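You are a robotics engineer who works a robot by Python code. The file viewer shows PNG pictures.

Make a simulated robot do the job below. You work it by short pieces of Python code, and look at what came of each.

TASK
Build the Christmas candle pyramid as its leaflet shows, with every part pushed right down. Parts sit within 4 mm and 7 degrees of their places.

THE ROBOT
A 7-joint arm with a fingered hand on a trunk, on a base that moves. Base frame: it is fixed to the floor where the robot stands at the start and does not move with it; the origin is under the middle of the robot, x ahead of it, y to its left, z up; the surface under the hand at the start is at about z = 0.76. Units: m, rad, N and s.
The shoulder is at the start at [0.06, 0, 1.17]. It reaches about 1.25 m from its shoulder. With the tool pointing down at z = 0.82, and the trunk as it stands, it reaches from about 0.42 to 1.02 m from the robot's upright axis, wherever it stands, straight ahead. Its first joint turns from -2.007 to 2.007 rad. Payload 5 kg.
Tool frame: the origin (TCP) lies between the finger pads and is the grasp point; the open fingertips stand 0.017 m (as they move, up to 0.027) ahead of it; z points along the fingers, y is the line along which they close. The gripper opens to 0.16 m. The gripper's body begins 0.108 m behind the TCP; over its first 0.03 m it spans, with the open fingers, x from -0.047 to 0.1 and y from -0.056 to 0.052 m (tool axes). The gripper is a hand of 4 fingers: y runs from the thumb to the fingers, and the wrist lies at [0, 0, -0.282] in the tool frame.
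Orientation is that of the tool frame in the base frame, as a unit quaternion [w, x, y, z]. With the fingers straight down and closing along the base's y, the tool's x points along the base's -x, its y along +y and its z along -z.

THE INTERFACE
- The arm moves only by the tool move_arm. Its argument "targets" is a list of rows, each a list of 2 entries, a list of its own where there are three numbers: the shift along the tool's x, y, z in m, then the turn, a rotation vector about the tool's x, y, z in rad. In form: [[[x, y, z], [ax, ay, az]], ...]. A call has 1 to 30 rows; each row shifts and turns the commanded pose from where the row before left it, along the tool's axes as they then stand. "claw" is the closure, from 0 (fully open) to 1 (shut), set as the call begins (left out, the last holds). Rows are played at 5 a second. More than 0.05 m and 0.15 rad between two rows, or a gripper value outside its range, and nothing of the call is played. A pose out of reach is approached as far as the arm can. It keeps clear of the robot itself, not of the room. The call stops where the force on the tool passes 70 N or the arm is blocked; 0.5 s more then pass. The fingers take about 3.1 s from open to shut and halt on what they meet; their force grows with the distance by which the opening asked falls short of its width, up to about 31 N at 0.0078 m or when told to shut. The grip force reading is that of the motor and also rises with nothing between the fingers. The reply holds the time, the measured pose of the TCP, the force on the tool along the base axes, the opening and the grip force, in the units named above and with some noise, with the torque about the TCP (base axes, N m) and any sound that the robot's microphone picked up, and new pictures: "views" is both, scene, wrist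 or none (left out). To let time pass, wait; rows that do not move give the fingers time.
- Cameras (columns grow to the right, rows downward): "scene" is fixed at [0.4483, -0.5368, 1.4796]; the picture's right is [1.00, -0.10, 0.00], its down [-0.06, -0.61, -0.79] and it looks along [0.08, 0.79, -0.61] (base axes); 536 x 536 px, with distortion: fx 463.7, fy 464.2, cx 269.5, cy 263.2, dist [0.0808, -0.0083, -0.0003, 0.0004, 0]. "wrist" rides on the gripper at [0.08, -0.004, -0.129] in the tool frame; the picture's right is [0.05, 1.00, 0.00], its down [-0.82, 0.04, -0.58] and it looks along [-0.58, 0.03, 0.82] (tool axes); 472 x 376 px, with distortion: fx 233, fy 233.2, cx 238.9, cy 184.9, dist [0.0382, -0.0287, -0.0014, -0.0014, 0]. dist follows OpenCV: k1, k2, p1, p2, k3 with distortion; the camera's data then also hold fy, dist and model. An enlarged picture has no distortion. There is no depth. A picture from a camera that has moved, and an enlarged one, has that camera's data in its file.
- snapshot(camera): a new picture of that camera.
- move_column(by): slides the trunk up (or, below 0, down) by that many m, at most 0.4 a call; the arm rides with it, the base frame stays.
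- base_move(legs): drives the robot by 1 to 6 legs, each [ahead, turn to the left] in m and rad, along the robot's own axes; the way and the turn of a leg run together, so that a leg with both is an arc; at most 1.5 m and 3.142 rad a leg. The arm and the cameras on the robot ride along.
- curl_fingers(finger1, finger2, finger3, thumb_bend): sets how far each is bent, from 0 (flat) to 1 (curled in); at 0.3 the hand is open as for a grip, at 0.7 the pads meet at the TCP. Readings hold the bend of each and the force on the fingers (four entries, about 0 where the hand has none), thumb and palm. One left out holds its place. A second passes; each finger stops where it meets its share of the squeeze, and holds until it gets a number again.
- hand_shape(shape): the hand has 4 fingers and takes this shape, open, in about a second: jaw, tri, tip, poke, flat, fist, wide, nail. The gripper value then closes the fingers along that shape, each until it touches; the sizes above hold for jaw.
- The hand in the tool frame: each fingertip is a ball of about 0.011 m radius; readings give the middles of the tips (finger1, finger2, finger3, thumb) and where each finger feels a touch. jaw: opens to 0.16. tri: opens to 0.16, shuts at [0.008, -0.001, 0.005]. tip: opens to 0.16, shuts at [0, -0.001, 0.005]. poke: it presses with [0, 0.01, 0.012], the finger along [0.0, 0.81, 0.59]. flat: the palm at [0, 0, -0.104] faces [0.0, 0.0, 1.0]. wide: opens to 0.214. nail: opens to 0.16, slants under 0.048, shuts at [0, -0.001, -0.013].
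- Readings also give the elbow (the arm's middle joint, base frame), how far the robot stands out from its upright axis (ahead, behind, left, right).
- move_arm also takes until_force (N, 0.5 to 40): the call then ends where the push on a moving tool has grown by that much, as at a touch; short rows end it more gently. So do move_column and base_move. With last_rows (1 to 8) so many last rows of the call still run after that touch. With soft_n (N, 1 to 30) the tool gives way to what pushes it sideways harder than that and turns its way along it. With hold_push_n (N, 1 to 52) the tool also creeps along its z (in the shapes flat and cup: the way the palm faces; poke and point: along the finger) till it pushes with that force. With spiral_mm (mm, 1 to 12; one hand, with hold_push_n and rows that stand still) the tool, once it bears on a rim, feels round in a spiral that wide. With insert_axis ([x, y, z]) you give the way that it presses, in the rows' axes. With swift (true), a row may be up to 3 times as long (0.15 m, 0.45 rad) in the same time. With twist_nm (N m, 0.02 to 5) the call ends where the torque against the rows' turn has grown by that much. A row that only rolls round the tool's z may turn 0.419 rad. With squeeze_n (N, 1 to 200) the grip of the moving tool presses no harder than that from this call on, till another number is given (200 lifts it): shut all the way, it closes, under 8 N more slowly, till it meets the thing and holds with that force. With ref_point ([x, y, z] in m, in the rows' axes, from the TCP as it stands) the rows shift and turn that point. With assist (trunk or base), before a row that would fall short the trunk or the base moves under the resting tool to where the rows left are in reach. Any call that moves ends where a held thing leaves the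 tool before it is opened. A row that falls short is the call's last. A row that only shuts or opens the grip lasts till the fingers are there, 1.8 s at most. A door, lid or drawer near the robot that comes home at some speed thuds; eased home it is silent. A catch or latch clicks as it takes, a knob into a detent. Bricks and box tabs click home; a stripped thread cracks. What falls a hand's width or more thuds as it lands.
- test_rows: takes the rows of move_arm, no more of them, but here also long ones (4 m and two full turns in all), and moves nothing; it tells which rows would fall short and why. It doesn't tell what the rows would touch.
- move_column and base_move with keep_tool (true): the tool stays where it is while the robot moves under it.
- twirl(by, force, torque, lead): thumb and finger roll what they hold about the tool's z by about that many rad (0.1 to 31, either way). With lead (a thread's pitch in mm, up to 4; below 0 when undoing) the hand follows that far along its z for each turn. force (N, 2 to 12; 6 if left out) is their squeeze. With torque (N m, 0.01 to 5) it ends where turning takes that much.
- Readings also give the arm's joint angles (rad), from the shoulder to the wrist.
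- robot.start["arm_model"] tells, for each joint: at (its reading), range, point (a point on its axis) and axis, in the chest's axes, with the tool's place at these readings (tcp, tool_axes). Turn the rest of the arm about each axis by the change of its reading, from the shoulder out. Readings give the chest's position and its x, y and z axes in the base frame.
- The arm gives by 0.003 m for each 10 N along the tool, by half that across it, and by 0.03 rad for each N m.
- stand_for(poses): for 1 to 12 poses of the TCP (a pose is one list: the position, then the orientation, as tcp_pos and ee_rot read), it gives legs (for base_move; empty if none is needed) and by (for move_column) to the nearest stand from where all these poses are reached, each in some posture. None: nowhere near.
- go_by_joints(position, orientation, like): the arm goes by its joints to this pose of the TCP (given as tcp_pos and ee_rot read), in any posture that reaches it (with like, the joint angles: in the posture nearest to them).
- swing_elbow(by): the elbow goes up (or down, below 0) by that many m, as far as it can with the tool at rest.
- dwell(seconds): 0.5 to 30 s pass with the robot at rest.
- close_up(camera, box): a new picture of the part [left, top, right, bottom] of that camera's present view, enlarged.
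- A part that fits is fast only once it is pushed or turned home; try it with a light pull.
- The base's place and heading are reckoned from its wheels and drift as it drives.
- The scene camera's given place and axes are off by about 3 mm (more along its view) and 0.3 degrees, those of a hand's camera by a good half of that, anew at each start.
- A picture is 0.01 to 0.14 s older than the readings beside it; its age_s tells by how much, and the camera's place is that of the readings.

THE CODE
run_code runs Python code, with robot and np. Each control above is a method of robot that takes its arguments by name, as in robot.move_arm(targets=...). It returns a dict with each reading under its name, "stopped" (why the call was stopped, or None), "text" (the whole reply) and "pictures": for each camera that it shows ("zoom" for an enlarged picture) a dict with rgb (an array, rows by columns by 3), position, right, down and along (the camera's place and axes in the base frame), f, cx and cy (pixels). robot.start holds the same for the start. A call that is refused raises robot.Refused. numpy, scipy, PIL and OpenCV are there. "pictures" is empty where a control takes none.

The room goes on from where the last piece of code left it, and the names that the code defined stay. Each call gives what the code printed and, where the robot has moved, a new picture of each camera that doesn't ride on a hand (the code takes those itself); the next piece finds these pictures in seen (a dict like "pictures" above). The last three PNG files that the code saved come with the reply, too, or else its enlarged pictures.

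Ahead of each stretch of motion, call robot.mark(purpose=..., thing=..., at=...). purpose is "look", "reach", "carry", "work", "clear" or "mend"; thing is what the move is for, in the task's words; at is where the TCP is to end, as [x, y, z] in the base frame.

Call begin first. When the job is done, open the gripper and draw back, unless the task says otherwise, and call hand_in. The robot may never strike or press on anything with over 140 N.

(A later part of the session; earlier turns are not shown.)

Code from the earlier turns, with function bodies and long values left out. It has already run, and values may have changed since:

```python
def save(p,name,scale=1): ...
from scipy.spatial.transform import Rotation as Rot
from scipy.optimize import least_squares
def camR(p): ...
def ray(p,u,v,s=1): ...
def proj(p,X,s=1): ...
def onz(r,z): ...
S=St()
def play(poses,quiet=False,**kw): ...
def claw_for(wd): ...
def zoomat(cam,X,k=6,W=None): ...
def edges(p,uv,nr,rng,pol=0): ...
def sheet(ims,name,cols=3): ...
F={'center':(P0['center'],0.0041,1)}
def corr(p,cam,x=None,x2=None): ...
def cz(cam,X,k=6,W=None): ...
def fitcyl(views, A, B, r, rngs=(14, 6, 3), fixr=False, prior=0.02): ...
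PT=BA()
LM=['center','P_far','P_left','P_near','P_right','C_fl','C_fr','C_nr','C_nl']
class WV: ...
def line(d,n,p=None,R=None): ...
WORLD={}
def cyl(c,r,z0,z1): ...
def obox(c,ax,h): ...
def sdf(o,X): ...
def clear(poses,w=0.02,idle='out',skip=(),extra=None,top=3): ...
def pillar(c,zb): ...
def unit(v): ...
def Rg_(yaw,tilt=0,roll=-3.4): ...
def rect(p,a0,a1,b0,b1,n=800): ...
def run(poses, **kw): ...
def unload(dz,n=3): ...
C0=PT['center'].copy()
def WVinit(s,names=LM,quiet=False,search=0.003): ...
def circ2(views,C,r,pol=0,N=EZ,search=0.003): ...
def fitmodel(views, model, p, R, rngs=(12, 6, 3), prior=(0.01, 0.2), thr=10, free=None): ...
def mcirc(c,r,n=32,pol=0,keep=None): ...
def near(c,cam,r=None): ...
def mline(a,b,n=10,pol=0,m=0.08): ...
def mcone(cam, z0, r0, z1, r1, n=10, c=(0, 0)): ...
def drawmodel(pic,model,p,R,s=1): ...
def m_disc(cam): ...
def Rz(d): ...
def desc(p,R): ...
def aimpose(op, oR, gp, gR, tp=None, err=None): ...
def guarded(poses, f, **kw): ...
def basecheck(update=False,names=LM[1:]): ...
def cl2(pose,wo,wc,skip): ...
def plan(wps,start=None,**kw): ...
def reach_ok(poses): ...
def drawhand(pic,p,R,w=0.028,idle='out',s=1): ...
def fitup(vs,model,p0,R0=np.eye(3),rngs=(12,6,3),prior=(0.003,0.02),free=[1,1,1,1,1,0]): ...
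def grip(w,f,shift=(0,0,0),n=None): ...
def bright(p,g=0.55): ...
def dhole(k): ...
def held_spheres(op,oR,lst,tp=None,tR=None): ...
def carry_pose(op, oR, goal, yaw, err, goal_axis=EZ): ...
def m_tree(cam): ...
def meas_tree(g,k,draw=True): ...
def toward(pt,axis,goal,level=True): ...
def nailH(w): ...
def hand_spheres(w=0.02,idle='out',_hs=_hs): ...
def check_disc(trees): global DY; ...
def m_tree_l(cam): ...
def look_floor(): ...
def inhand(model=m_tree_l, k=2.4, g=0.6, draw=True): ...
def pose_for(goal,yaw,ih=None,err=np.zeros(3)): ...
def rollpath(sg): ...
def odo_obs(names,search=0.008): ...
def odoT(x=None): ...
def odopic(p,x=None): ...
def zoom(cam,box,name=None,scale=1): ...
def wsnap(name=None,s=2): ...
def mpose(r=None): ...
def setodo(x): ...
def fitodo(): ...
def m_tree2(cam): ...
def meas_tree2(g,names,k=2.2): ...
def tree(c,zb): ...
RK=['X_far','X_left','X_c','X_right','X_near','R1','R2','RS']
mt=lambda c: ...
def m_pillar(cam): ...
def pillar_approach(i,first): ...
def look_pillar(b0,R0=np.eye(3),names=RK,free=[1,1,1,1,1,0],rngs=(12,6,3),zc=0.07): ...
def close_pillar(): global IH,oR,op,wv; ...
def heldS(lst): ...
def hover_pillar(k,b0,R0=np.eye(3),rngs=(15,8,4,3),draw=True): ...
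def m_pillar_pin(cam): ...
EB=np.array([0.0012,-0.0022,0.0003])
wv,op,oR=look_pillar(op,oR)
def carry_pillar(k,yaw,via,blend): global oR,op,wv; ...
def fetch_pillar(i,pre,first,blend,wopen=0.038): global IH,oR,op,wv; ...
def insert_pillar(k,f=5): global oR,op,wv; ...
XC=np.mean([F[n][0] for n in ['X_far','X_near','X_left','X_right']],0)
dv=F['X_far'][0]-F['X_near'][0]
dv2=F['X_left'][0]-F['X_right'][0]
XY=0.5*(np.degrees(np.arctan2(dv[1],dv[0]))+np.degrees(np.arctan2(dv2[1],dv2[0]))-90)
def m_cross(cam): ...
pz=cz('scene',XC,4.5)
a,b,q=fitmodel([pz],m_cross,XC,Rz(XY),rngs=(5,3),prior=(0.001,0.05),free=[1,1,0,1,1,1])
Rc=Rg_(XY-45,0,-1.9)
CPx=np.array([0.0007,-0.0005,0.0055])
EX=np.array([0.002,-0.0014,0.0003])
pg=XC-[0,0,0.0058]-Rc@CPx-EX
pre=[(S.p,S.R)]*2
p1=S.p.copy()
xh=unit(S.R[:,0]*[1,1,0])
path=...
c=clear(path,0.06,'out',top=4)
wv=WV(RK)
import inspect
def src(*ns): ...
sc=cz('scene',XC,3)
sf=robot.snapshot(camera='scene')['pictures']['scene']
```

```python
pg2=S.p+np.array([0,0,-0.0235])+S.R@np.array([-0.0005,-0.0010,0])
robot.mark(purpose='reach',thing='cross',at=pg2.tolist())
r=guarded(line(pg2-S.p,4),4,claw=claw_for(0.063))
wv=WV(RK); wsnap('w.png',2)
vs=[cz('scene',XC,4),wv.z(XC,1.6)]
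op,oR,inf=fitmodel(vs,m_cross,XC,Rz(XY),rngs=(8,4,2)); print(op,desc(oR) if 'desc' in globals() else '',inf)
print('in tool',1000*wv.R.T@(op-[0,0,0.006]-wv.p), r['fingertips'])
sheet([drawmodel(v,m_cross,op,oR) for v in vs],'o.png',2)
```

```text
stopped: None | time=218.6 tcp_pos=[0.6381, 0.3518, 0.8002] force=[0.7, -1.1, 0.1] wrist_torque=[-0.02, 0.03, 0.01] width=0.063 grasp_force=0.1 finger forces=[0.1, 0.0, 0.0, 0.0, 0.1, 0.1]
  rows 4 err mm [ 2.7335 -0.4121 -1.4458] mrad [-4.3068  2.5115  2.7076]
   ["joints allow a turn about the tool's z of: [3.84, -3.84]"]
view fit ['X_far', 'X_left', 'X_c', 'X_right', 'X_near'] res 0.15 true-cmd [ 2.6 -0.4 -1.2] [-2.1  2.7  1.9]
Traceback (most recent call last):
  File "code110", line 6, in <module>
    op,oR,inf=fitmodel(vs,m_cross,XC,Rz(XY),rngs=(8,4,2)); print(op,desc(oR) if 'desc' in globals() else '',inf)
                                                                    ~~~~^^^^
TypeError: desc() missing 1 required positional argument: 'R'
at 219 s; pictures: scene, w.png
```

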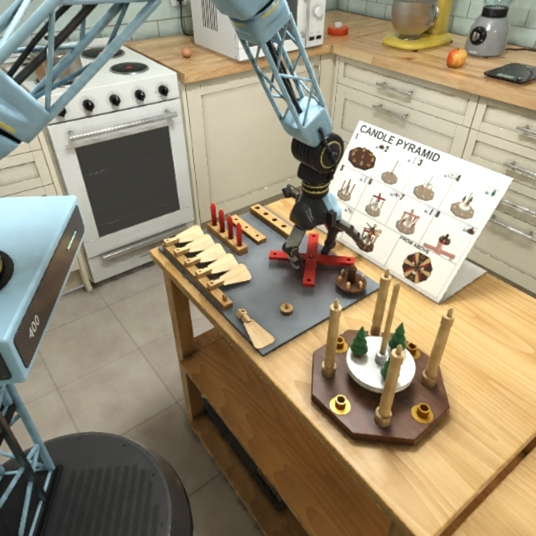

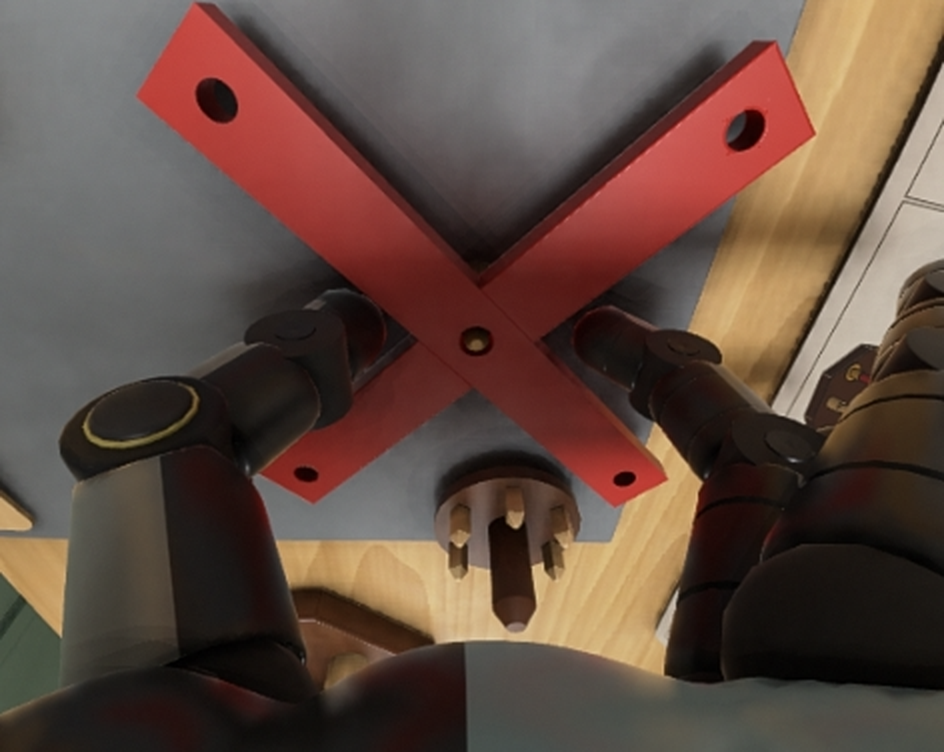

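```python
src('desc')
print(op,inf)
print('in tool',1000*wv.R.T@(op-[0,0,0.006]-wv.p), S.last['fingertips'], np.degrees(Rot.from_matrix(wv.R.T@oR).as_euler('xyz')))
sheet([drawmodel(v,m_cross,op,oR) for v in vs],'o.png',2)
```

```text
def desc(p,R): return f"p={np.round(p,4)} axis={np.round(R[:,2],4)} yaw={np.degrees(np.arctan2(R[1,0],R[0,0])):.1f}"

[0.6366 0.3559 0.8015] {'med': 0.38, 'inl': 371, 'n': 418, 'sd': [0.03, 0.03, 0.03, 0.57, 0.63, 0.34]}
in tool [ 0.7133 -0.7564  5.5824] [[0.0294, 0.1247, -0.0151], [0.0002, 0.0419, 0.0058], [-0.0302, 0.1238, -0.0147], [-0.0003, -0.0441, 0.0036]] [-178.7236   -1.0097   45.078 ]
at 219 s; pictures: o.png
```

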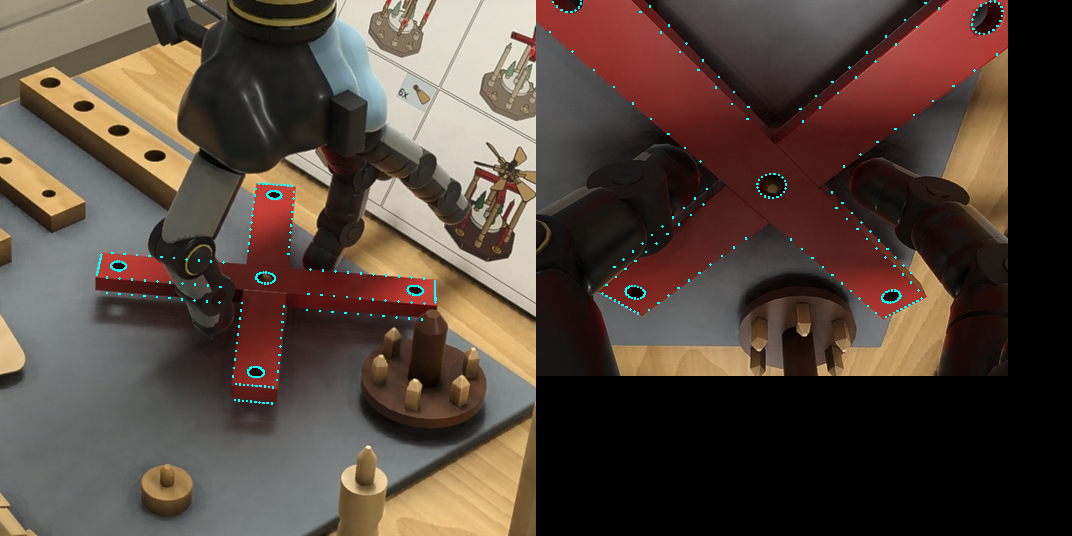

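```python
r=play([(S.p+[0,0,-0.0003],S.R)],claw=claw_for(0.025),squeeze_n=14)
print(r['text'])
wv=WV(RK); wsnap('w.png',2)
vs=[cz('scene',XC,4),wv.z(XC,1.3)]
op,oR,inf=fitmodel(vs,m_cross,op,oR,rngs=(8,4,2)); print(desc(op,oR),inf)
print('in tool',1000*wv.R.T@(op-[0,0,0.006]-wv.p), np.degrees(Rot.from_matrix(wv.R.T@oR).as_euler('xyz')))
```

```text
stopped: None | time=220.1 tcp_pos=[0.6381, 0.3517, 0.8] force=[-0.8, -0.1, -0.1] wrist_torque=[0.01, -0.04, 0.03] width=0.0421 grasp_force=15.0 finger forces=[0.1, 12.3, 0.0, 0.1, 12.5, 0.0]
  rows 1 err mm [ 2.734  -0.5121 -1.3458] mrad [-4.3068  2.5115  2.7076]
   ['touch: [-, [-0.0003, 0.0256, 0.0054], -, [-0.0003, -0.0245, 0.0042]]', "joints allow a turn about the tool's z of: [3.84, -3.84]"]
time: 220.1
tcp_pos: [0.6381, 0.3517, 0.8]
ee_rot: [0.008, 0.486, 0.874, 0.012]
force: [-0.8, -0.1, -0.1]
wrist_torque: [0.01, -0.04, 0.03]
width: 0.0421
grasp_force: 15.0
shape: tip
bend: [0.15, 0.6, 0.15, 0.59]
finger forces: [0.1, 12.3, 0.0, 0.1, 12.5, 0.0]
fingertips: [[0.0298, 0.1098, -0.0022], [0.0002, 0.0305, 0.006], [-0.0293, 0.1092, -0.0026], [-0.0005, -0.033, 0.0032]]
touch: [-, [-0.0003, 0.0256, 0.0054], -, [-0.0003, -0.0245, 0.0042]]
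joint angles: [-0.559, 0.855, -0.005, 1.773, 0.007, 0.487, -0.01]
elbow: [0.4043, 0.209, 1.4614]
joints allow a turn about the tool's z of: [3.84, -3.84]
trunk travel left (down, up): [-0.522, 0.468]
robot x, y, heading: [0.001, -0.0032, -0.008]
stands out: [0.762, 0.31, 0.456, 0.35]
chest position: [-0.0006, -0.0002, 1.1671]
chest axes: [[1.0, -0.0055, -0.0001], [0.0055, 1.0, -0.0003], [0.0001, 0.0003, 1.0]]
view fit ['X_far', 'X_left', 'X_c', 'X_right', 'X_near'] res 0.49 true-cmd [ 0.9 -0.6 -1.5] [-0.6  1.9  3. ]
p=[0.637  0.3562 0.8018] axis=[ 0.0065 -0.0004  1.    ] yaw=77.0 {'med': 0.63, 'inl': 278, 'n': 403, 'sd': [0.04, 0.03, 0.04, 0.6, 0.67, 0.44]}
in tool [0.0486 1.3431 4.6792] [-178.3944   -1.3525   45.1053]
at 220 s; pictures: scene, w.png
```

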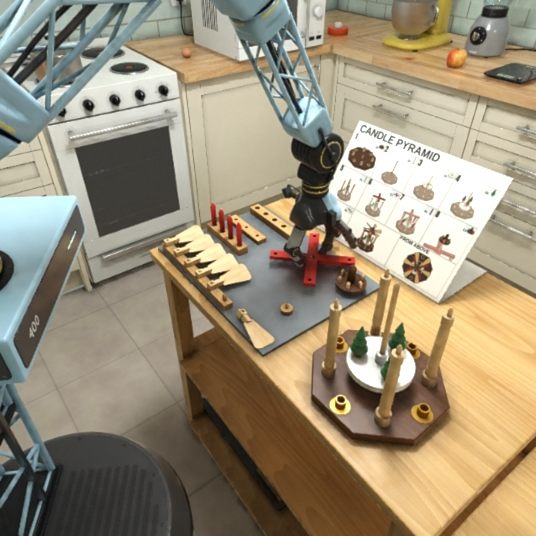

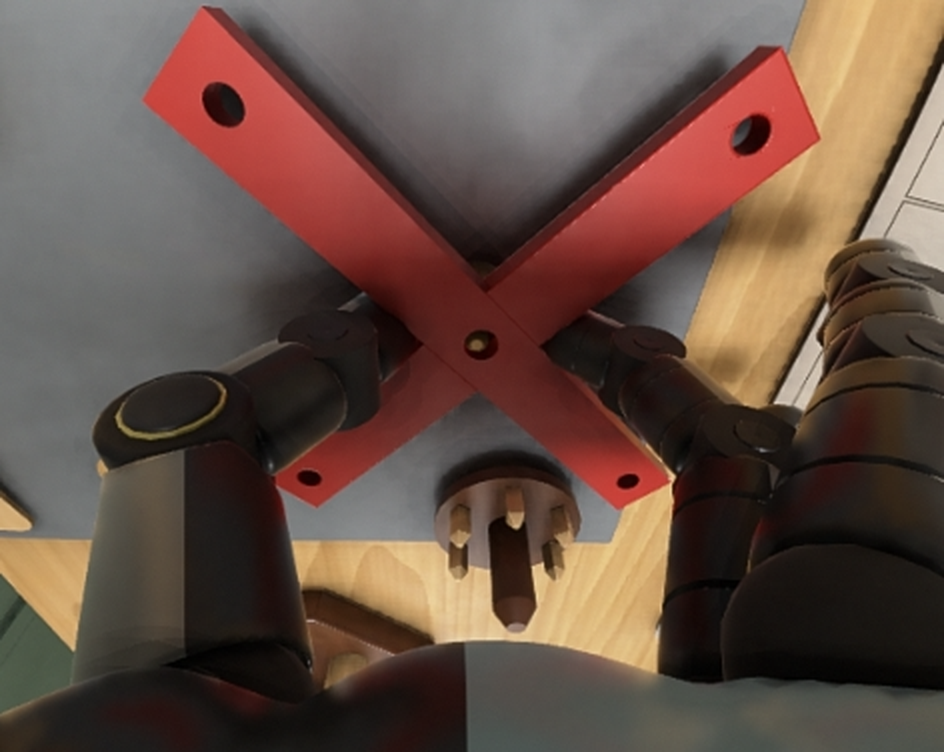

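```python
robot.mark(purpose='carry',thing='cross',at=[0.7009,0.0007,0.9612])
r=guarded([(S.p+[0,0,z],S.R) for z in (0.003,0.008,0.014,0.022,0.03)],6)
wv=WV([k for k in RK if not k.startswith('X_')]); wsnap('w.png',2)
op=op+[0,0,0.03]
vs=[cz('scene',op,4),wv.z(op,1.3)]
op,oR,inf=fitmodel(vs,m_cross,op,oR,rngs=(12,6,3)); print(desc(op,oR),inf)
print('in tool',1000*wv.R.T@(op-[0,0,0.006]-wv.p), np.degrees(Rot.from_matrix(wv.R.T@oR).as_euler('xyz')))
sheet([drawmodel(v,m_cross,op,oR) for v in vs],'o.png',2)
```

```text
stopped: None | time=221.8 tcp_pos=[0.6384, 0.3526, 0.8314] force=[0.6, -1.3, -0.9] wrist_torque=[-0.01, 0.01, -0.02] width=0.0421 grasp_force=14.1 finger forces=[0.0, 12.7, 0.1, 0.1, 12.8, 0.0]
  rows 5 err mm [3.0299 0.3892 0.0542] mrad [-4.3068  2.5115  2.7076]
   ['touch: [-, [-0.0006, 0.0253, 0.0051], -, [0.0008, -0.0248, 0.0035]]', "joints allow a turn about the tool's z of: [3.84, -3.84]"]
view fit [] res None true-cmd [3.  0.4 0.1] [-4.3  2.5  2.7]
p=[0.6389 0.3564 0.8323] axis=[0.0039 0.0034 1.    ] yaw=76.8 {'med': 0.48, 'inl': 347, 'n': 465, 'sd': [0.03, 0.03, 0.04, 0.58, 0.64, 0.33]}
in tool [-0.4921  0.7253  5.6947] [-178.5728   -1.3189   45.2887]
at 222 s; pictures: scene, w.png, o.png
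```

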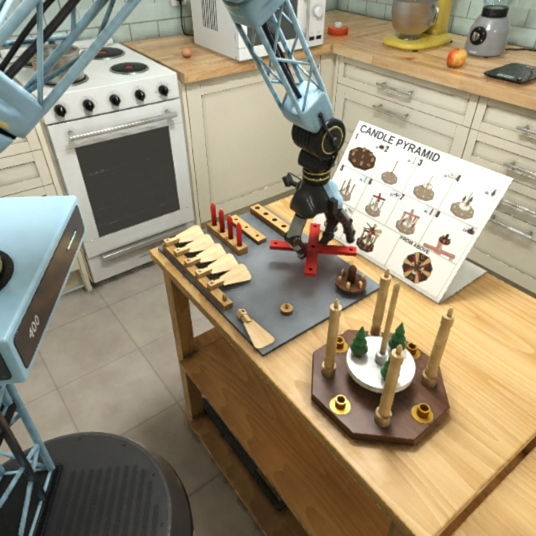

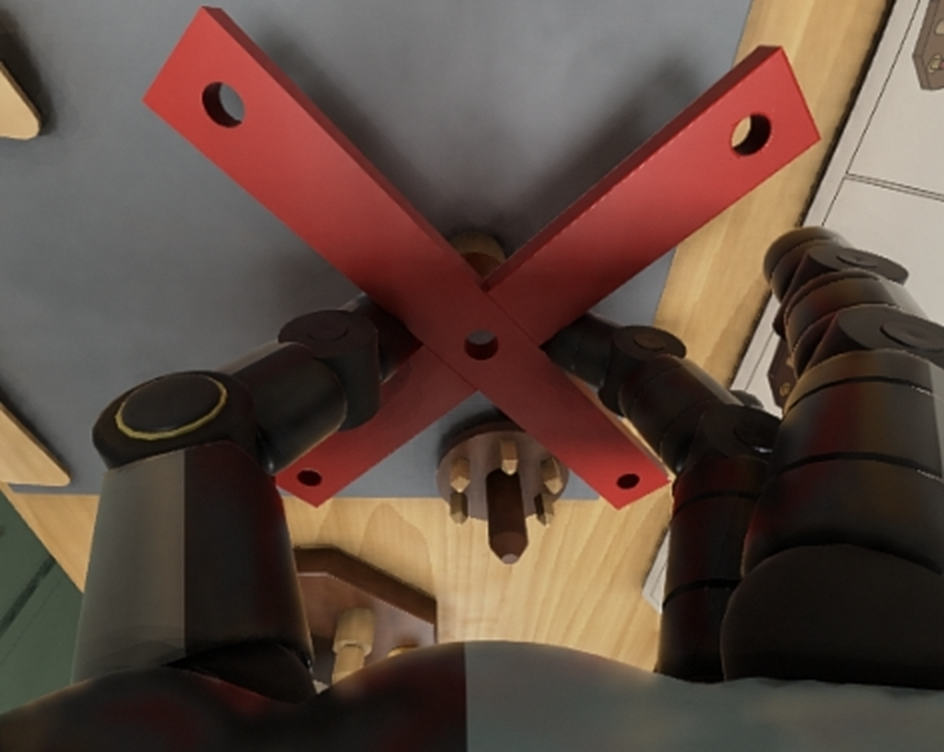

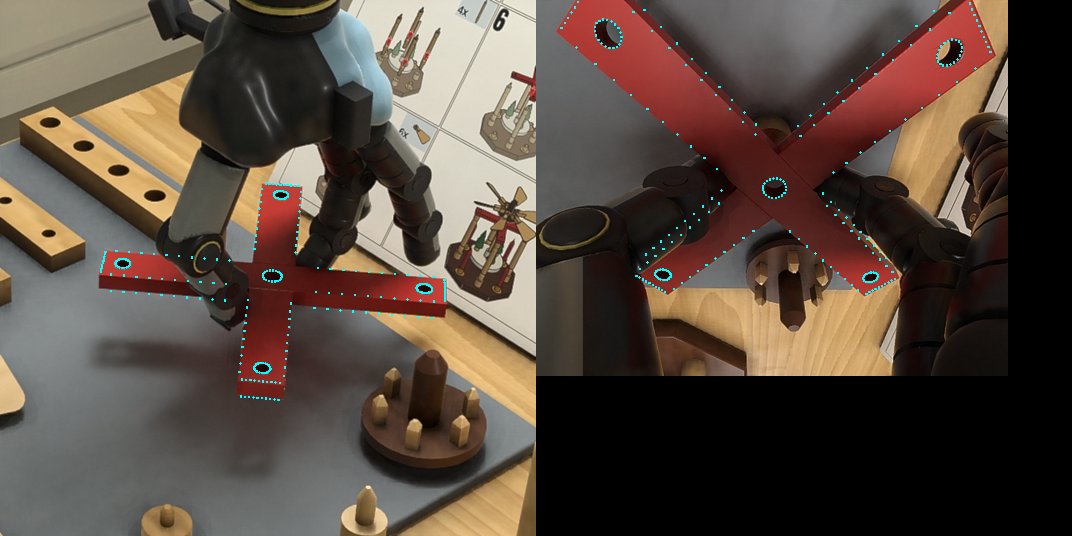

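```python
IH=[wv.R.T@(op-wv.p),wv.R.T@oR]
WORLD.pop('cross',None)
WORLD['xstand']=[cyl(XC,0.014,0.77,0.79),cyl(XC,0.005,0.79,0.803)]
print(WORLD['spindle'], [WORLD[k] for k in WORLD if k.startswith('pp')][0])
basecheck()
zs=cz('scene',[C0[0],C0[1],0.98],4); save(zs,'s.png',2)
hs=[]
for a in (0,90,180,270):
    for rr in (0.02,0.04,0.06,0.08,0.095):
        for s_ in (-0.007,0.007): hs.append([*(Rz(a)@[rr,s_,-0.006]),0.008])
HX=heldS(hs)
goal=np.array([C0[0],C0[1],1.037])
gp,gR=aimpose(op,oR,goal,Rz(78.7),err=EB); print(gp,desc(gp,gR))
P=plan([(np.array([0.655,0.28,0.98]),S.R),(np.array([0.68,0.15,1.05]),gR),(gp,gR)],blend=0.08,v=0.035)
print(len(P),clear(P,0.043,'both',extra=HX,top=5)); print(reach_ok(P))
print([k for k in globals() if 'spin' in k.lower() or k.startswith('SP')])
```

```text
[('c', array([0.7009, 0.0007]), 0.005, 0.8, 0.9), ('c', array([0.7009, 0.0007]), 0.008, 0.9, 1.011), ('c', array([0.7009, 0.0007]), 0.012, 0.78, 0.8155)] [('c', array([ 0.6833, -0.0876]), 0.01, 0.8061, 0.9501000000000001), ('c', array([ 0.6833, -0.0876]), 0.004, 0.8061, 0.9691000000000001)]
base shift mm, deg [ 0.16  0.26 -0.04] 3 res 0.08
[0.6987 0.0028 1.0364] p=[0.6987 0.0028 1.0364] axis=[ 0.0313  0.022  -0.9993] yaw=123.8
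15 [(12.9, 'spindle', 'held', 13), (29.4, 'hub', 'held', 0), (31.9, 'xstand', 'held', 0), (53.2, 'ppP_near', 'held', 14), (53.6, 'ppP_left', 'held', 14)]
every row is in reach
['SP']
at 222 s; pictures: scene, s.png
```

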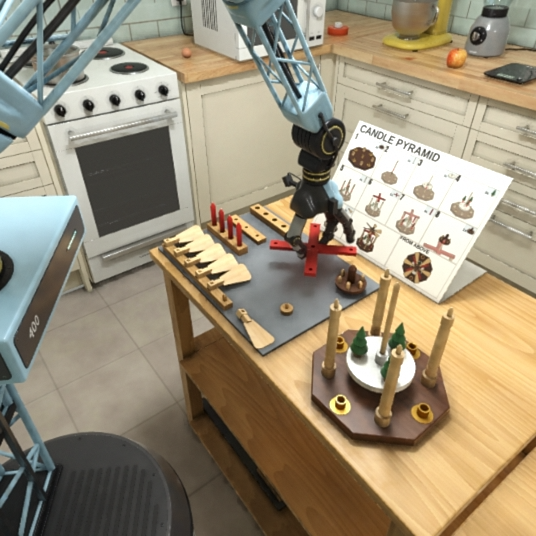

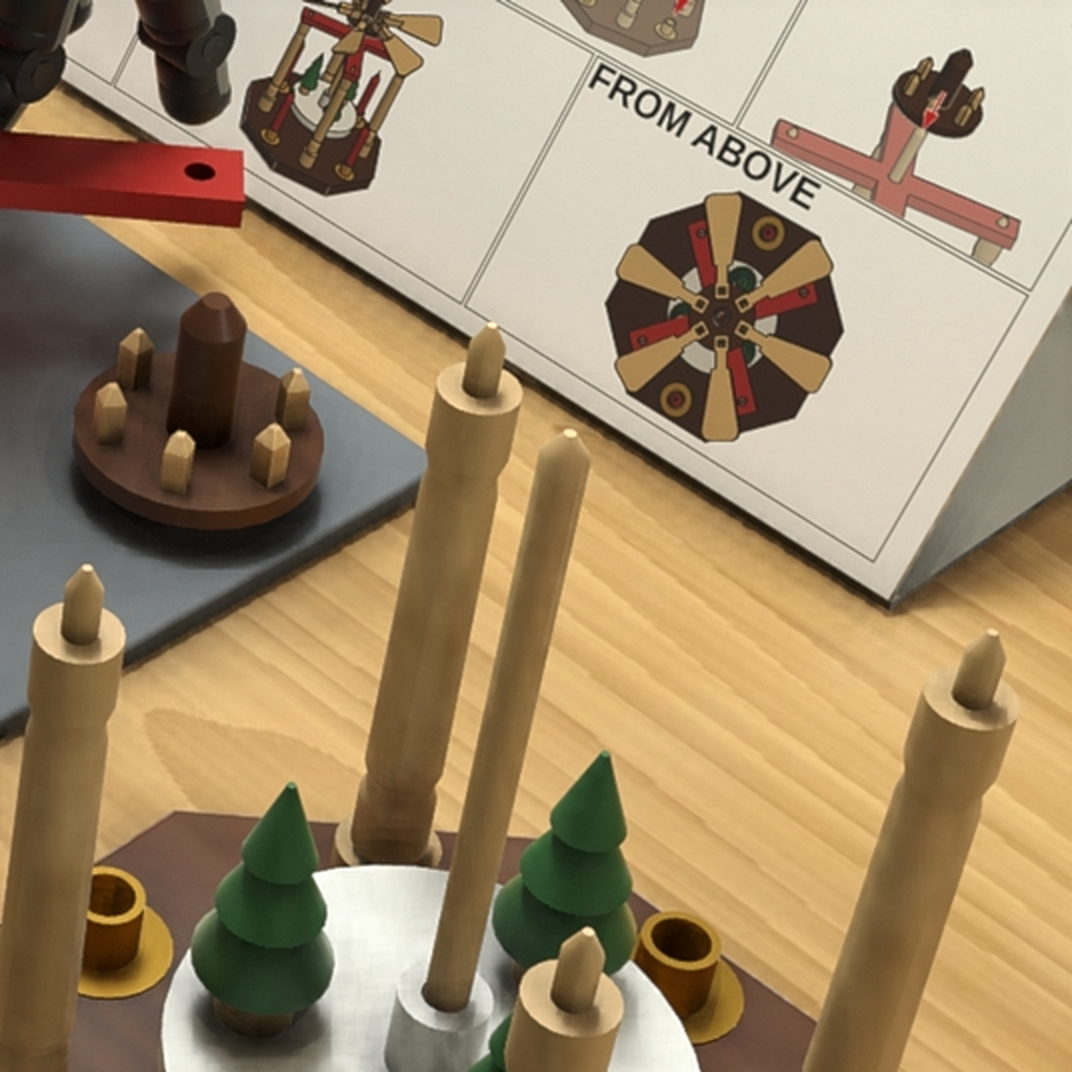

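```python
tipr={}
for k,uv,z in [('sp',(570,433),1.011),('P_far',(492,326),0.9687),('P_left',(87,568),0.9687),('P_near',(588,932),0.9687),('P_right',(992,633),0.9687)]:
    tipr[k]=ray(zs,*uv,2); X=onz(tipr[k],z); print(k,X,1000*(X[:2]-(C0[:2] if k=='sp' else PT[k][:2])))
r=play(P)
wv=WV(LM); wsnap('w.png',2)
op=wv.p+wv.R@IH[0]; oR=wv.R@IH[1]
vs=[cz('scene',op,3),wv.z(op,1.3)]
op,oR,inf=fitmodel(vs,m_cross,op,oR,rngs=(10,5,3)); print(desc(op,oR),inf)
print('in tool',1000*wv.R.T@(op-[0,0,0.006]-wv.p), np.degrees(Rot.from_matrix(wv.R.T@oR).as_euler('xyz')))
sheet([drawmodel(v,m_cross,op,oR) for v in vs],'o.png',2)
```

```text
sp [0.7012 0.002  1.011 ] [0.2273 1.2366]
P_far [0.7184 0.0881 0.9687] [-0.2296 -0.8657]
P_left [0.6126 0.0178 0.9687] [-0.1071 -0.5349]
P_near [ 0.6832 -0.0882  0.9687] [-0.0943 -0.6694]
P_right [ 0.7888 -0.0178  0.9687] [-0.3321 -0.7723]
stopped: None | time=225.3 tcp_pos=[0.6986, -0.0001, 1.0362] force=[0.1, -0.5, -0.4] wrist_torque=[0.01, -0.02, 0.01] width=0.042 grasp_force=13.6 finger forces=[0.0, 13.4, 0.0, 0.1, 13.3, 0.1]
  rows 15 err mm [0.9579 1.0704 0.4394] mrad [-2.1152  0.4769 -3.5748]
   ['touch: [-, [-0.0001, 0.0253, 0.006], -, [-0.0002, -0.0248, 0.0034]]', "joints allow a turn about the tool's z of: [4.538, -3.316]"]
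view fit [] res None true-cmd [1.  1.1 0.4] [-2.1  0.5 -3.6]
p=[0.7021 0.0035 1.0372] axis=[-0.0041 -0.0014  1.    ] yaw=78.3 {'med': 0.75, 'inl': 253, 'n': 418, 'sd': [0.05, 0.03, 0.05, 0.9, 0.76, 0.45]}
in tool [-1.6435  1.5488  5.6899] [-178.7065   -1.3422   45.2836]
at 225 s; pictures: scene, w.png, o.png
```

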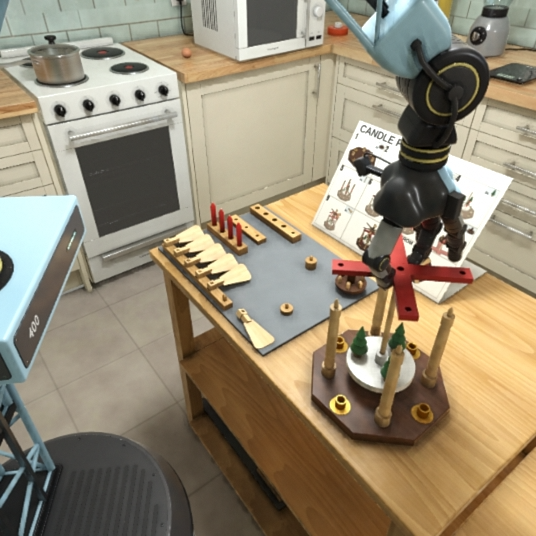

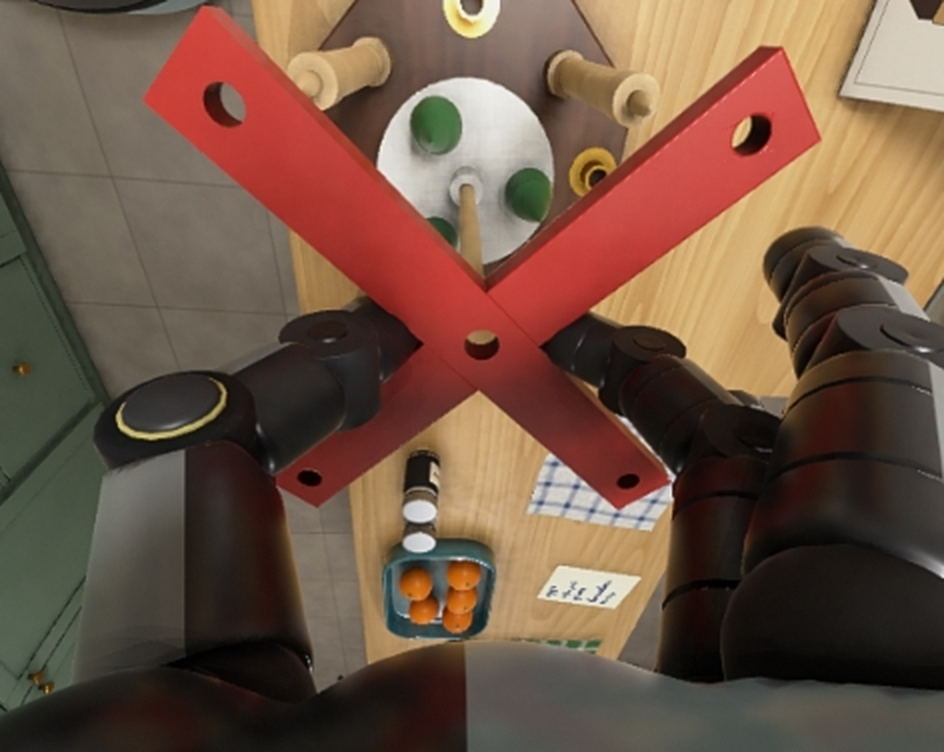

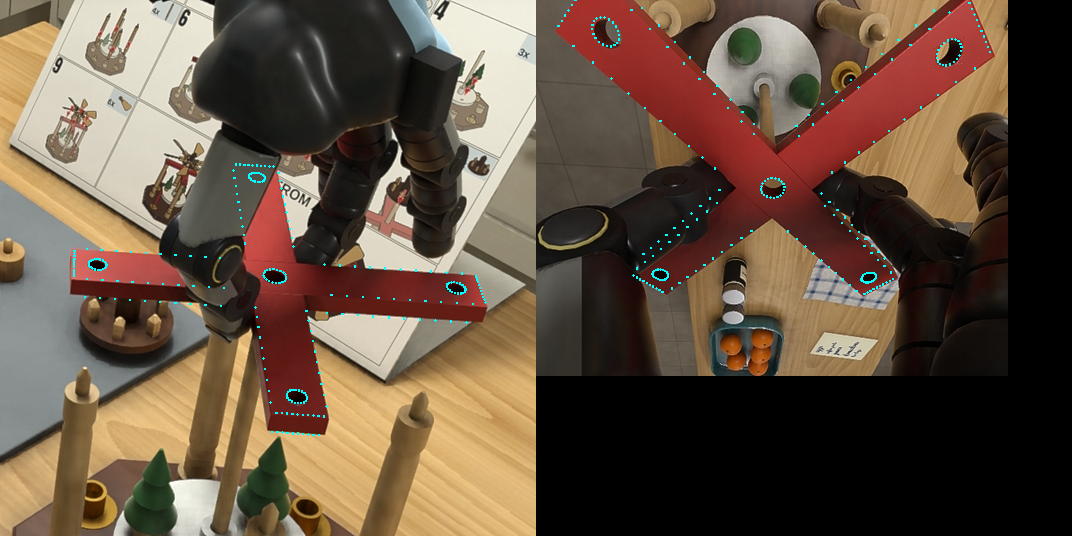

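```python
def fitcam(views_models,rngs=(8,4,2.5),x0=None,thr=10,pri=(0.002,0.004)):
    # refine the wrist camera's pose from bodies of known pose: list of (raw zoom picture, model, p, R)
    x=np.zeros(6) if x0 is None else x0.copy()
    for rng in rngs:
        data=[]
        for raw,model,p,R in views_models:
            pic=corr(raw,'wrist',None,x)
            for X,T,pol in model(R.T@(pic['position']-p)):
                if len(X)<2: continue
                Xw=p+X@R.T; uv=proj(pic,Xw); tg=proj(pic,p+(X+1e-4*T)@R.T)-uv; nr=np.c_[tg[:,1],-tg[:,0]]/np.linalg.norm(tg,axis=1)[:,None]
                t,wt=edges(pic,uv,nr,rng,pol); ok=wt>thr
                if ok.sum()>1: data.append((raw,Xw[ok],(uv+t[:,None]*nr)[ok],nr[ok]))
        def res(x): return np.concatenate([np.sum((proj(corr(raw,'wrist',None,x),X)-E)*nr,1) for raw,X,E,nr in data]+[x[:3]/pri[0],x[3:]/pri[1]])
        s=least_squares(res,x,loss='cauchy',f_scale=max(0.5,rng/6),x_scale=1e-3); x=s.x
    return x,dict(med=round(float(np.median(abs(s.fun))),2),inl=int(np.sum(abs(s.fun)<1)),n=len(s.fun))
def setwv(x):
    wv.x=x; Wc=corr(wv.W,'wrist'); c=corr(wv.W,'wrist',None,x); Q=camR(c).T@camR(Wc); p,R=mpose()
    wv.p=c['position']+Q@(p-Wc['position']); wv.R=Q@R; wv.err=wv.p-S.p; print('true-cmd',np.round(1000*wv.err,1),np.round(1000*Rot.from_matrix(wv.R@S.R.T).as_rotvec(),1))
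def m_circ(r): return lambda cam:[mcirc([0,0,0],r,32)]
def m_pins(cam): return [mcirc([0,0,0.144],0.0094,24)]+mcone(cam,0.146,0.0039,0.155,0.0039,5)+mcone(cam,0.030,0.0087,0.066,0.0091,8)+mcone(cam,0.074,0.0091,0.11,0.0086,8)
I3=np.eye(3)
s3=cz('scene',op,3)
ps,Rs,inf=fitmodel([s3],m_cross,op,oR,rngs=(6,3,2)); print('scene only',desc(ps,Rs),inf)
PB={k:np.array([*PT[k][:2],0.8061]) for k in ('P_far','P_left','P_near','P_right')}
VM=[(zoomat('wrist',PB[k]+[0,0,0.12],3,wv.W),m_pins,PB[k],I3) for k in ('P_far','P_left')]
VM+=[(zoomat('wrist',PT[k],5,wv.W),m_circ(0.0072),PT[k],I3) for k in ('C_fl','C_fr')]
x1,inf=fitcam(VM,rngs=(16,8,4,2.5)); print(inf,1000*x1); setwv(x1)
wz=wv.z(op,1.3); pw,Rw,inf=fitmodel([wz],m_cross,op,oR,rngs=(8,4,2)); print('wrist only',desc(pw,Rw),inf)
op,oR,inf=fitmodel([s3,wz],m_cross,pw,Rw,rngs=(6,3,2)); print('both',desc(op,oR),inf)
A,B,rr,e,sh=fitcyl([(cz('scene',[C0[0],C0[1],0.93],5),0.1,0.7),(wv.z([C0[0],C0[1],0.92],5),0.1,0.75)],[C0[0],C0[1],0.85],[C0[0],C0[1],1.011],0.005); print(A,B,rr,e,sh)
sheet([drawmodel(corr(v[0],'wrist',None,x1),*v[1:]) for v in VM]+[drawmodel(s3,m_cross,op,oR),drawmodel(wz,m_cross,op,oR)],'o.png',3)
```

```text
scene only p=[0.7002 0.0007 1.0393] axis=[-0.0045  0.0042  1.    ] yaw=78.3 {'med': 0.36, 'inl': 146, 'n': 189, 'sd': [0.19, 0.37, 0.3, 1.21, 0.81, 0.7]}
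{'med': 0.31, 'inl': 119, 'n': 138} [-1.5847  0.1371 -0.4163 -3.0372  0.8566  0.5384]
true-cmd [-0.7  0.5  0.6] [-0.3  3.1 -3.5]
wrist only p=[0.701  0.0029 1.0372] axis=[-0.0009 -0.0017  1.    ] yaw=78.5 {'med': 0.39, 'inl': 206, 'n': 225, 'sd': [0.04, 0.04, 0.06, 0.84, 1.23, 0.47]}
both p=[0.7011 0.003  1.0374] axis=[-0.0016 -0.0009  1.    ] yaw=78.5 {'med': 0.41, 'inl': 329, 'n': 409, 'sd': [0.03, 0.03, 0.04, 0.69, 0.55, 0.35]}
[0.7007 0.0005 0.85  ] [0.7006 0.0006 1.011 ] 0.00494661186281318 0.17929268980061522 0.9493670886075949
at 225 s; pictures: o.png
```

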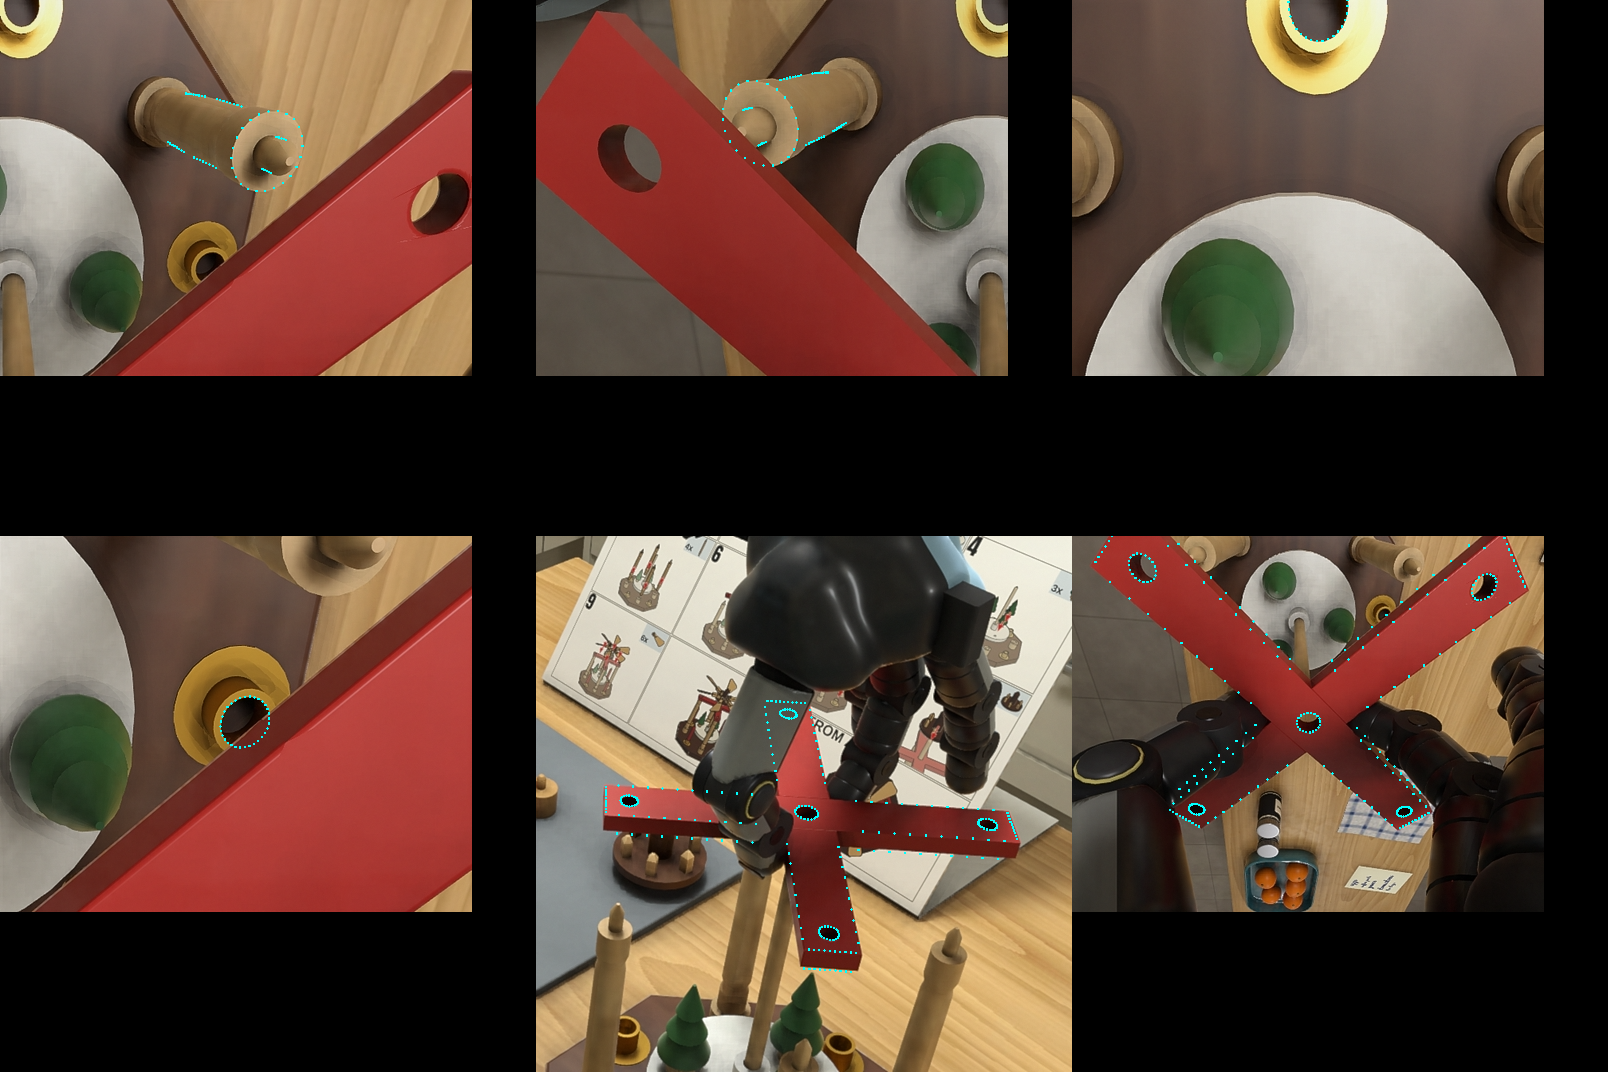

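```python
IH=[wv.R.T@(op-wv.p),wv.R.T@oR]
g1,gR=aimpose(op,oR,[0.7008,0.0007,1.029],Rz(78.7))
P=[(g1,gR)]+[(g1+[0,0,-z],gR) for z in (0.005,0.010,0.016,0.024,0.032,0.039,0.044)]
r=guarded(P,4)
def lookcross(k=3):
    global wv,op,oR,s3,wz
    wv=WV([],quiet=True); wsnap('w.png',2)
    VM=[(zoomat('wrist',PT[k],4,wv.W),m_circ(0.0072),PT[k],I3) for k in ('C_fl','C_fr')]+[(zoomat('wrist',[*C0[:2],0.8282],2,wv.W),lambda cam:[mcirc([0,0,0],0.06,48)],np.array([*C0[:2],0.8282]),I3)]
    VM+=[(zoomat('wrist',PB[k]+[0,0,0.08],2.5,wv.W),m_pins,PB[k],I3) for k in ('P_far','P_left')]
    x1,inf=fitcam(VM,rngs=(12,6,3,2)); print(inf,1000*x1); setwv(x1)
    op=wv.p+wv.R@IH[0]; oR=wv.R@IH[1]
    s3=cz('scene',op,3); wz=wv.z(op,1.15)
    op,oR,inf=fitmodel([s3,wz],m_cross,op,oR,rngs=(6,3,2)); print('both',desc(op,oR),inf)
    print('in tool',1000*wv.R.T@(op-[0,0,0.006]-wv.p), np.degrees(Rot.from_matrix(wv.R.T@oR).as_euler('xyz')))
    sheet([drawmodel(corr(v[0],'wrist',None,x1),*v[1:]) for v in VM[1:]]+[drawmodel(s3,m_cross,op,oR),drawmodel(wz,m_cross,op,oR)],'o.png',3)
lookcross()
```

```text
stopped: None | time=227.8 tcp_pos=[0.7008, -0.0048, 0.9814] force=[0.4, 0.8, 0.2] wrist_torque=[-0.01, -0.02, -0.01] width=0.042 grasp_force=14.1 finger forces=[0.1, 13.4, 0.1, 0.0, 13.3, 0.1]
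  rows 8 err mm [ 3.443  -1.3416 -1.9986] mrad [-4.9242  0.674   1.5969]
   ['touch: [-, [0.0004, 0.0254, 0.0051], -, [-0.0004, -0.0246, 0.003]]', "joints allow a turn about the tool's z of: [4.538, -3.316]"]
{'med': 0.48, 'inl': 68, 'n': 96} [-0.6149  0.0011 -0.4668  0.2189  2.4377 -1.4052]
true-cmd [ 2.5 -1.7 -1.6] [-5.7  1.5 -1. ]
both p=[0.7024 0.0003 0.9843] axis=[-0.0012  0.0012  1.    ] yaw=78.9 {'med': 0.39, 'inl': 325, 'n': 409, 'sd': [0.04, 0.03, 0.04, 0.68, 0.6, 0.37]}
in tool [0.3984 1.8586 4.1404] [-178.664    -1.2355   45.0803]
at 228 s; pictures: scene, w.png, o.png
```

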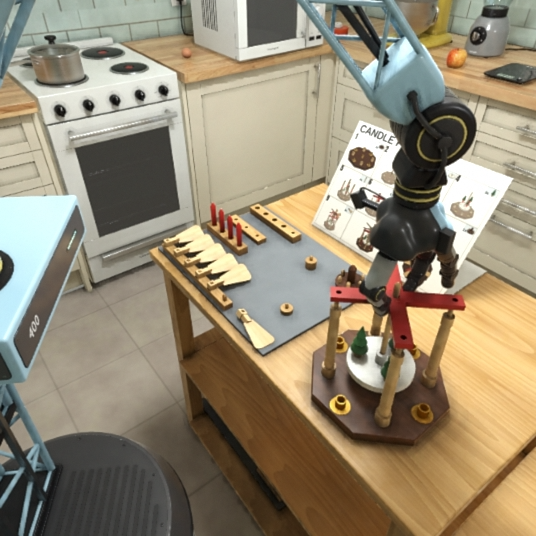

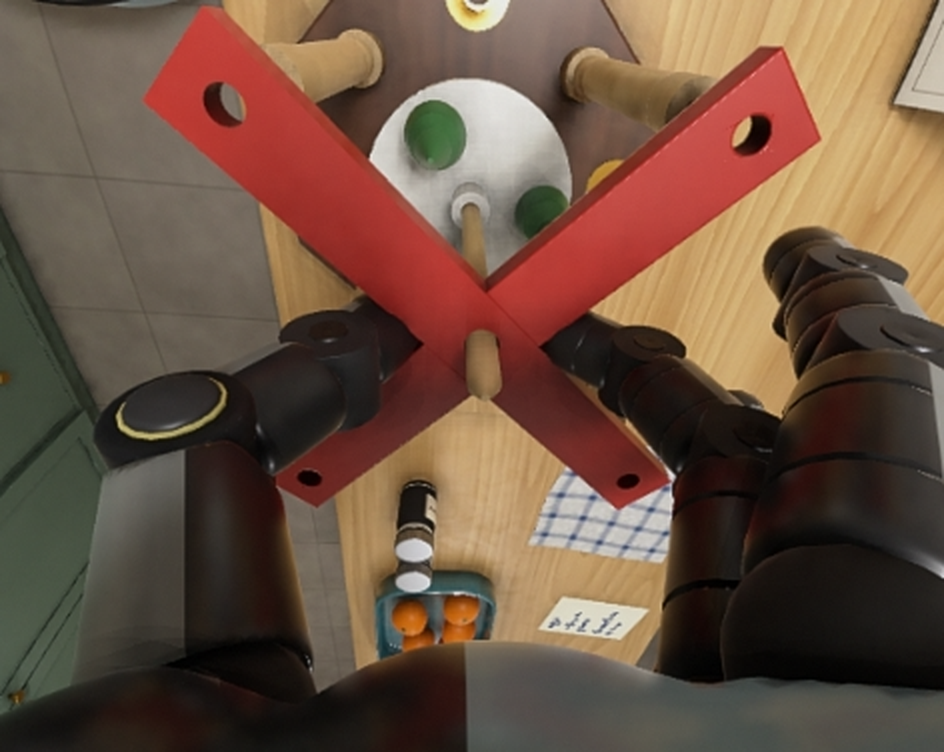

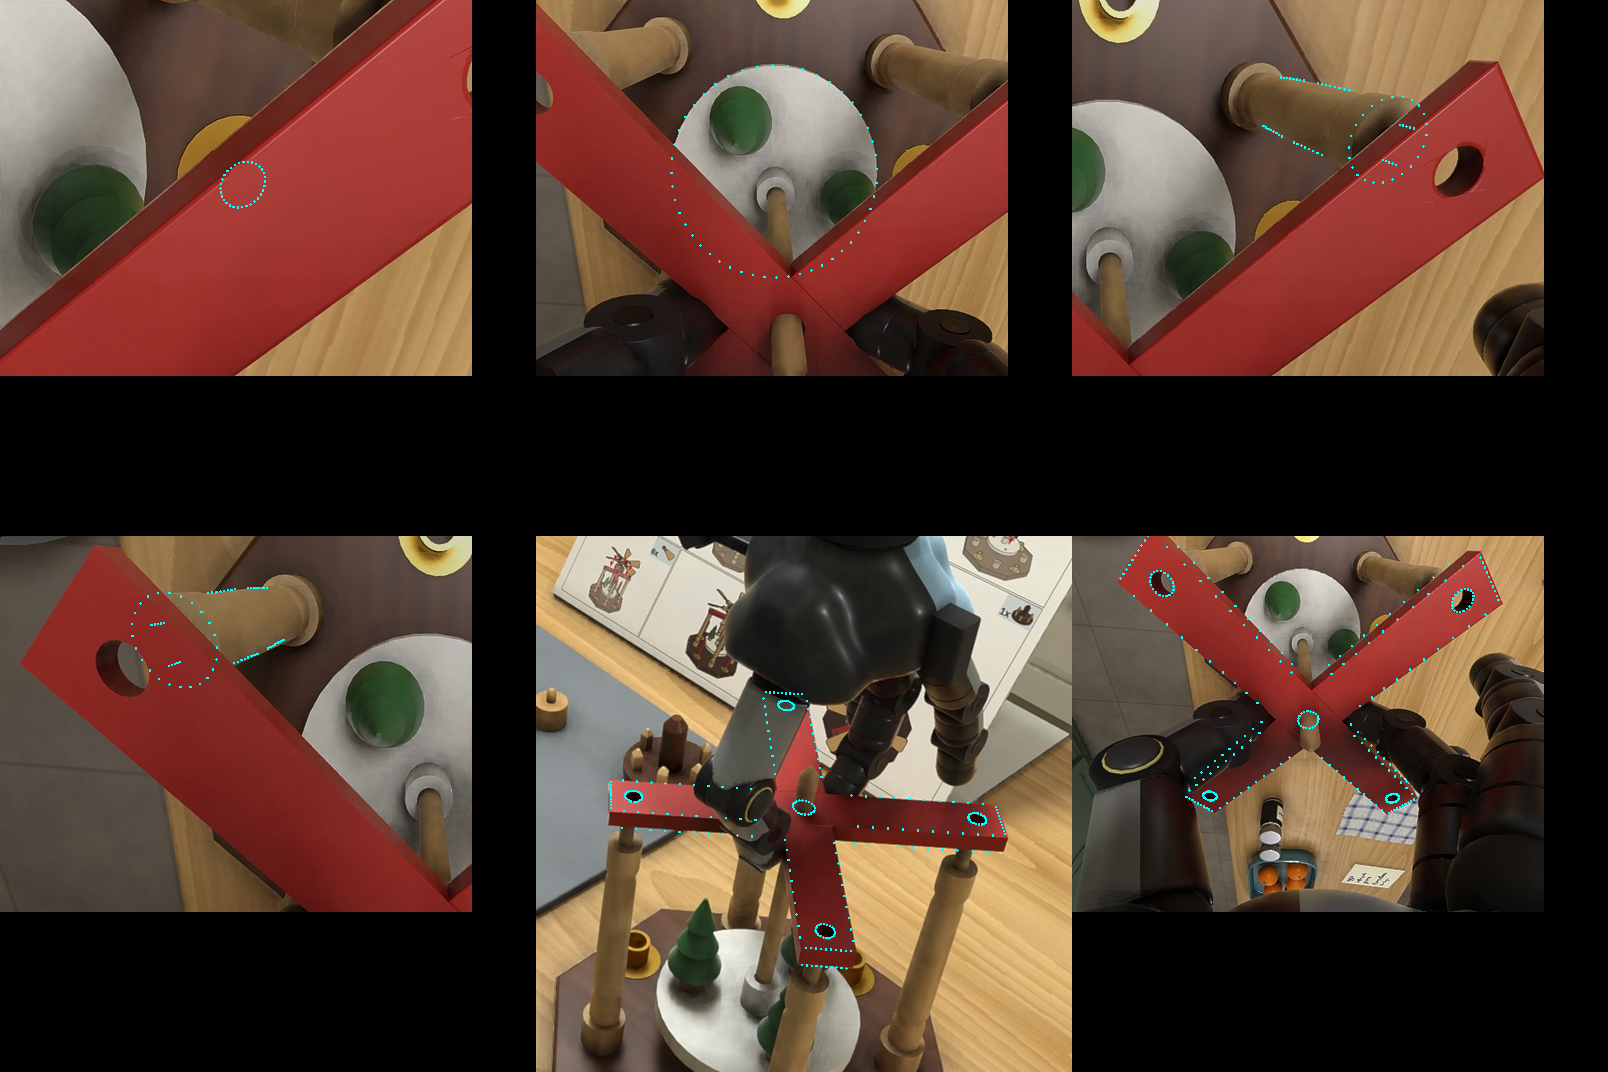

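```python
g1=S.p+np.array([-0.0015,0.0002,-0.002])
P=[(g1,S.R)]+[(g1+[0,0,-z],S.R) for z in (0.003,0.006,0.009,0.012,0.015,0.018,0.020,0.0215,0.023,0.0245)]
r=guarded(P,6)
wsnap('w.png',2)
s3=cz('scene',op,3); op2,oR2,inf=fitmodel([s3],m_cross,[0.7009,0.0005,0.9625],oR,rngs=(10,5,2),prior=(0.003,0.05)); print(desc(op2,oR2),inf)
save(cz('scene',[0.7,0,0.95],3.5),'s.png',2)
```

```text
stopped: None | time=230.3 tcp_pos=[0.6989, -0.0044, 0.9577] force=[-0.3, 0.2, 3.0] wrist_torque=[0.0, 0.01, -0.01] width=0.0421 grasp_force=13.6 finger forces=[0.0, 14.2, 0.0, 0.0, 14.1, 0.0]
  rows 11 err mm [ 3.0412 -1.1503  0.8014] mrad [-2.3029 -2.9293 -0.1678]
   ['touch: [-, [0.0, 0.0255, 0.0047], -, [0.0002, -0.0248, 0.0045]]', "joints allow a turn about the tool's z of: [4.538, -3.316]"]
p=[ 0.6991 -0.0025  0.9633] axis=[-0.0006  0.0174  0.9998] yaw=78.7 {'med': 0.57, 'inl': 119, 'n': 182, 'sd': [0.21, 0.38, 0.38, 1.28, 1.34, 1.07]}
at 230 s; pictures: scene, w.png, s.png
```

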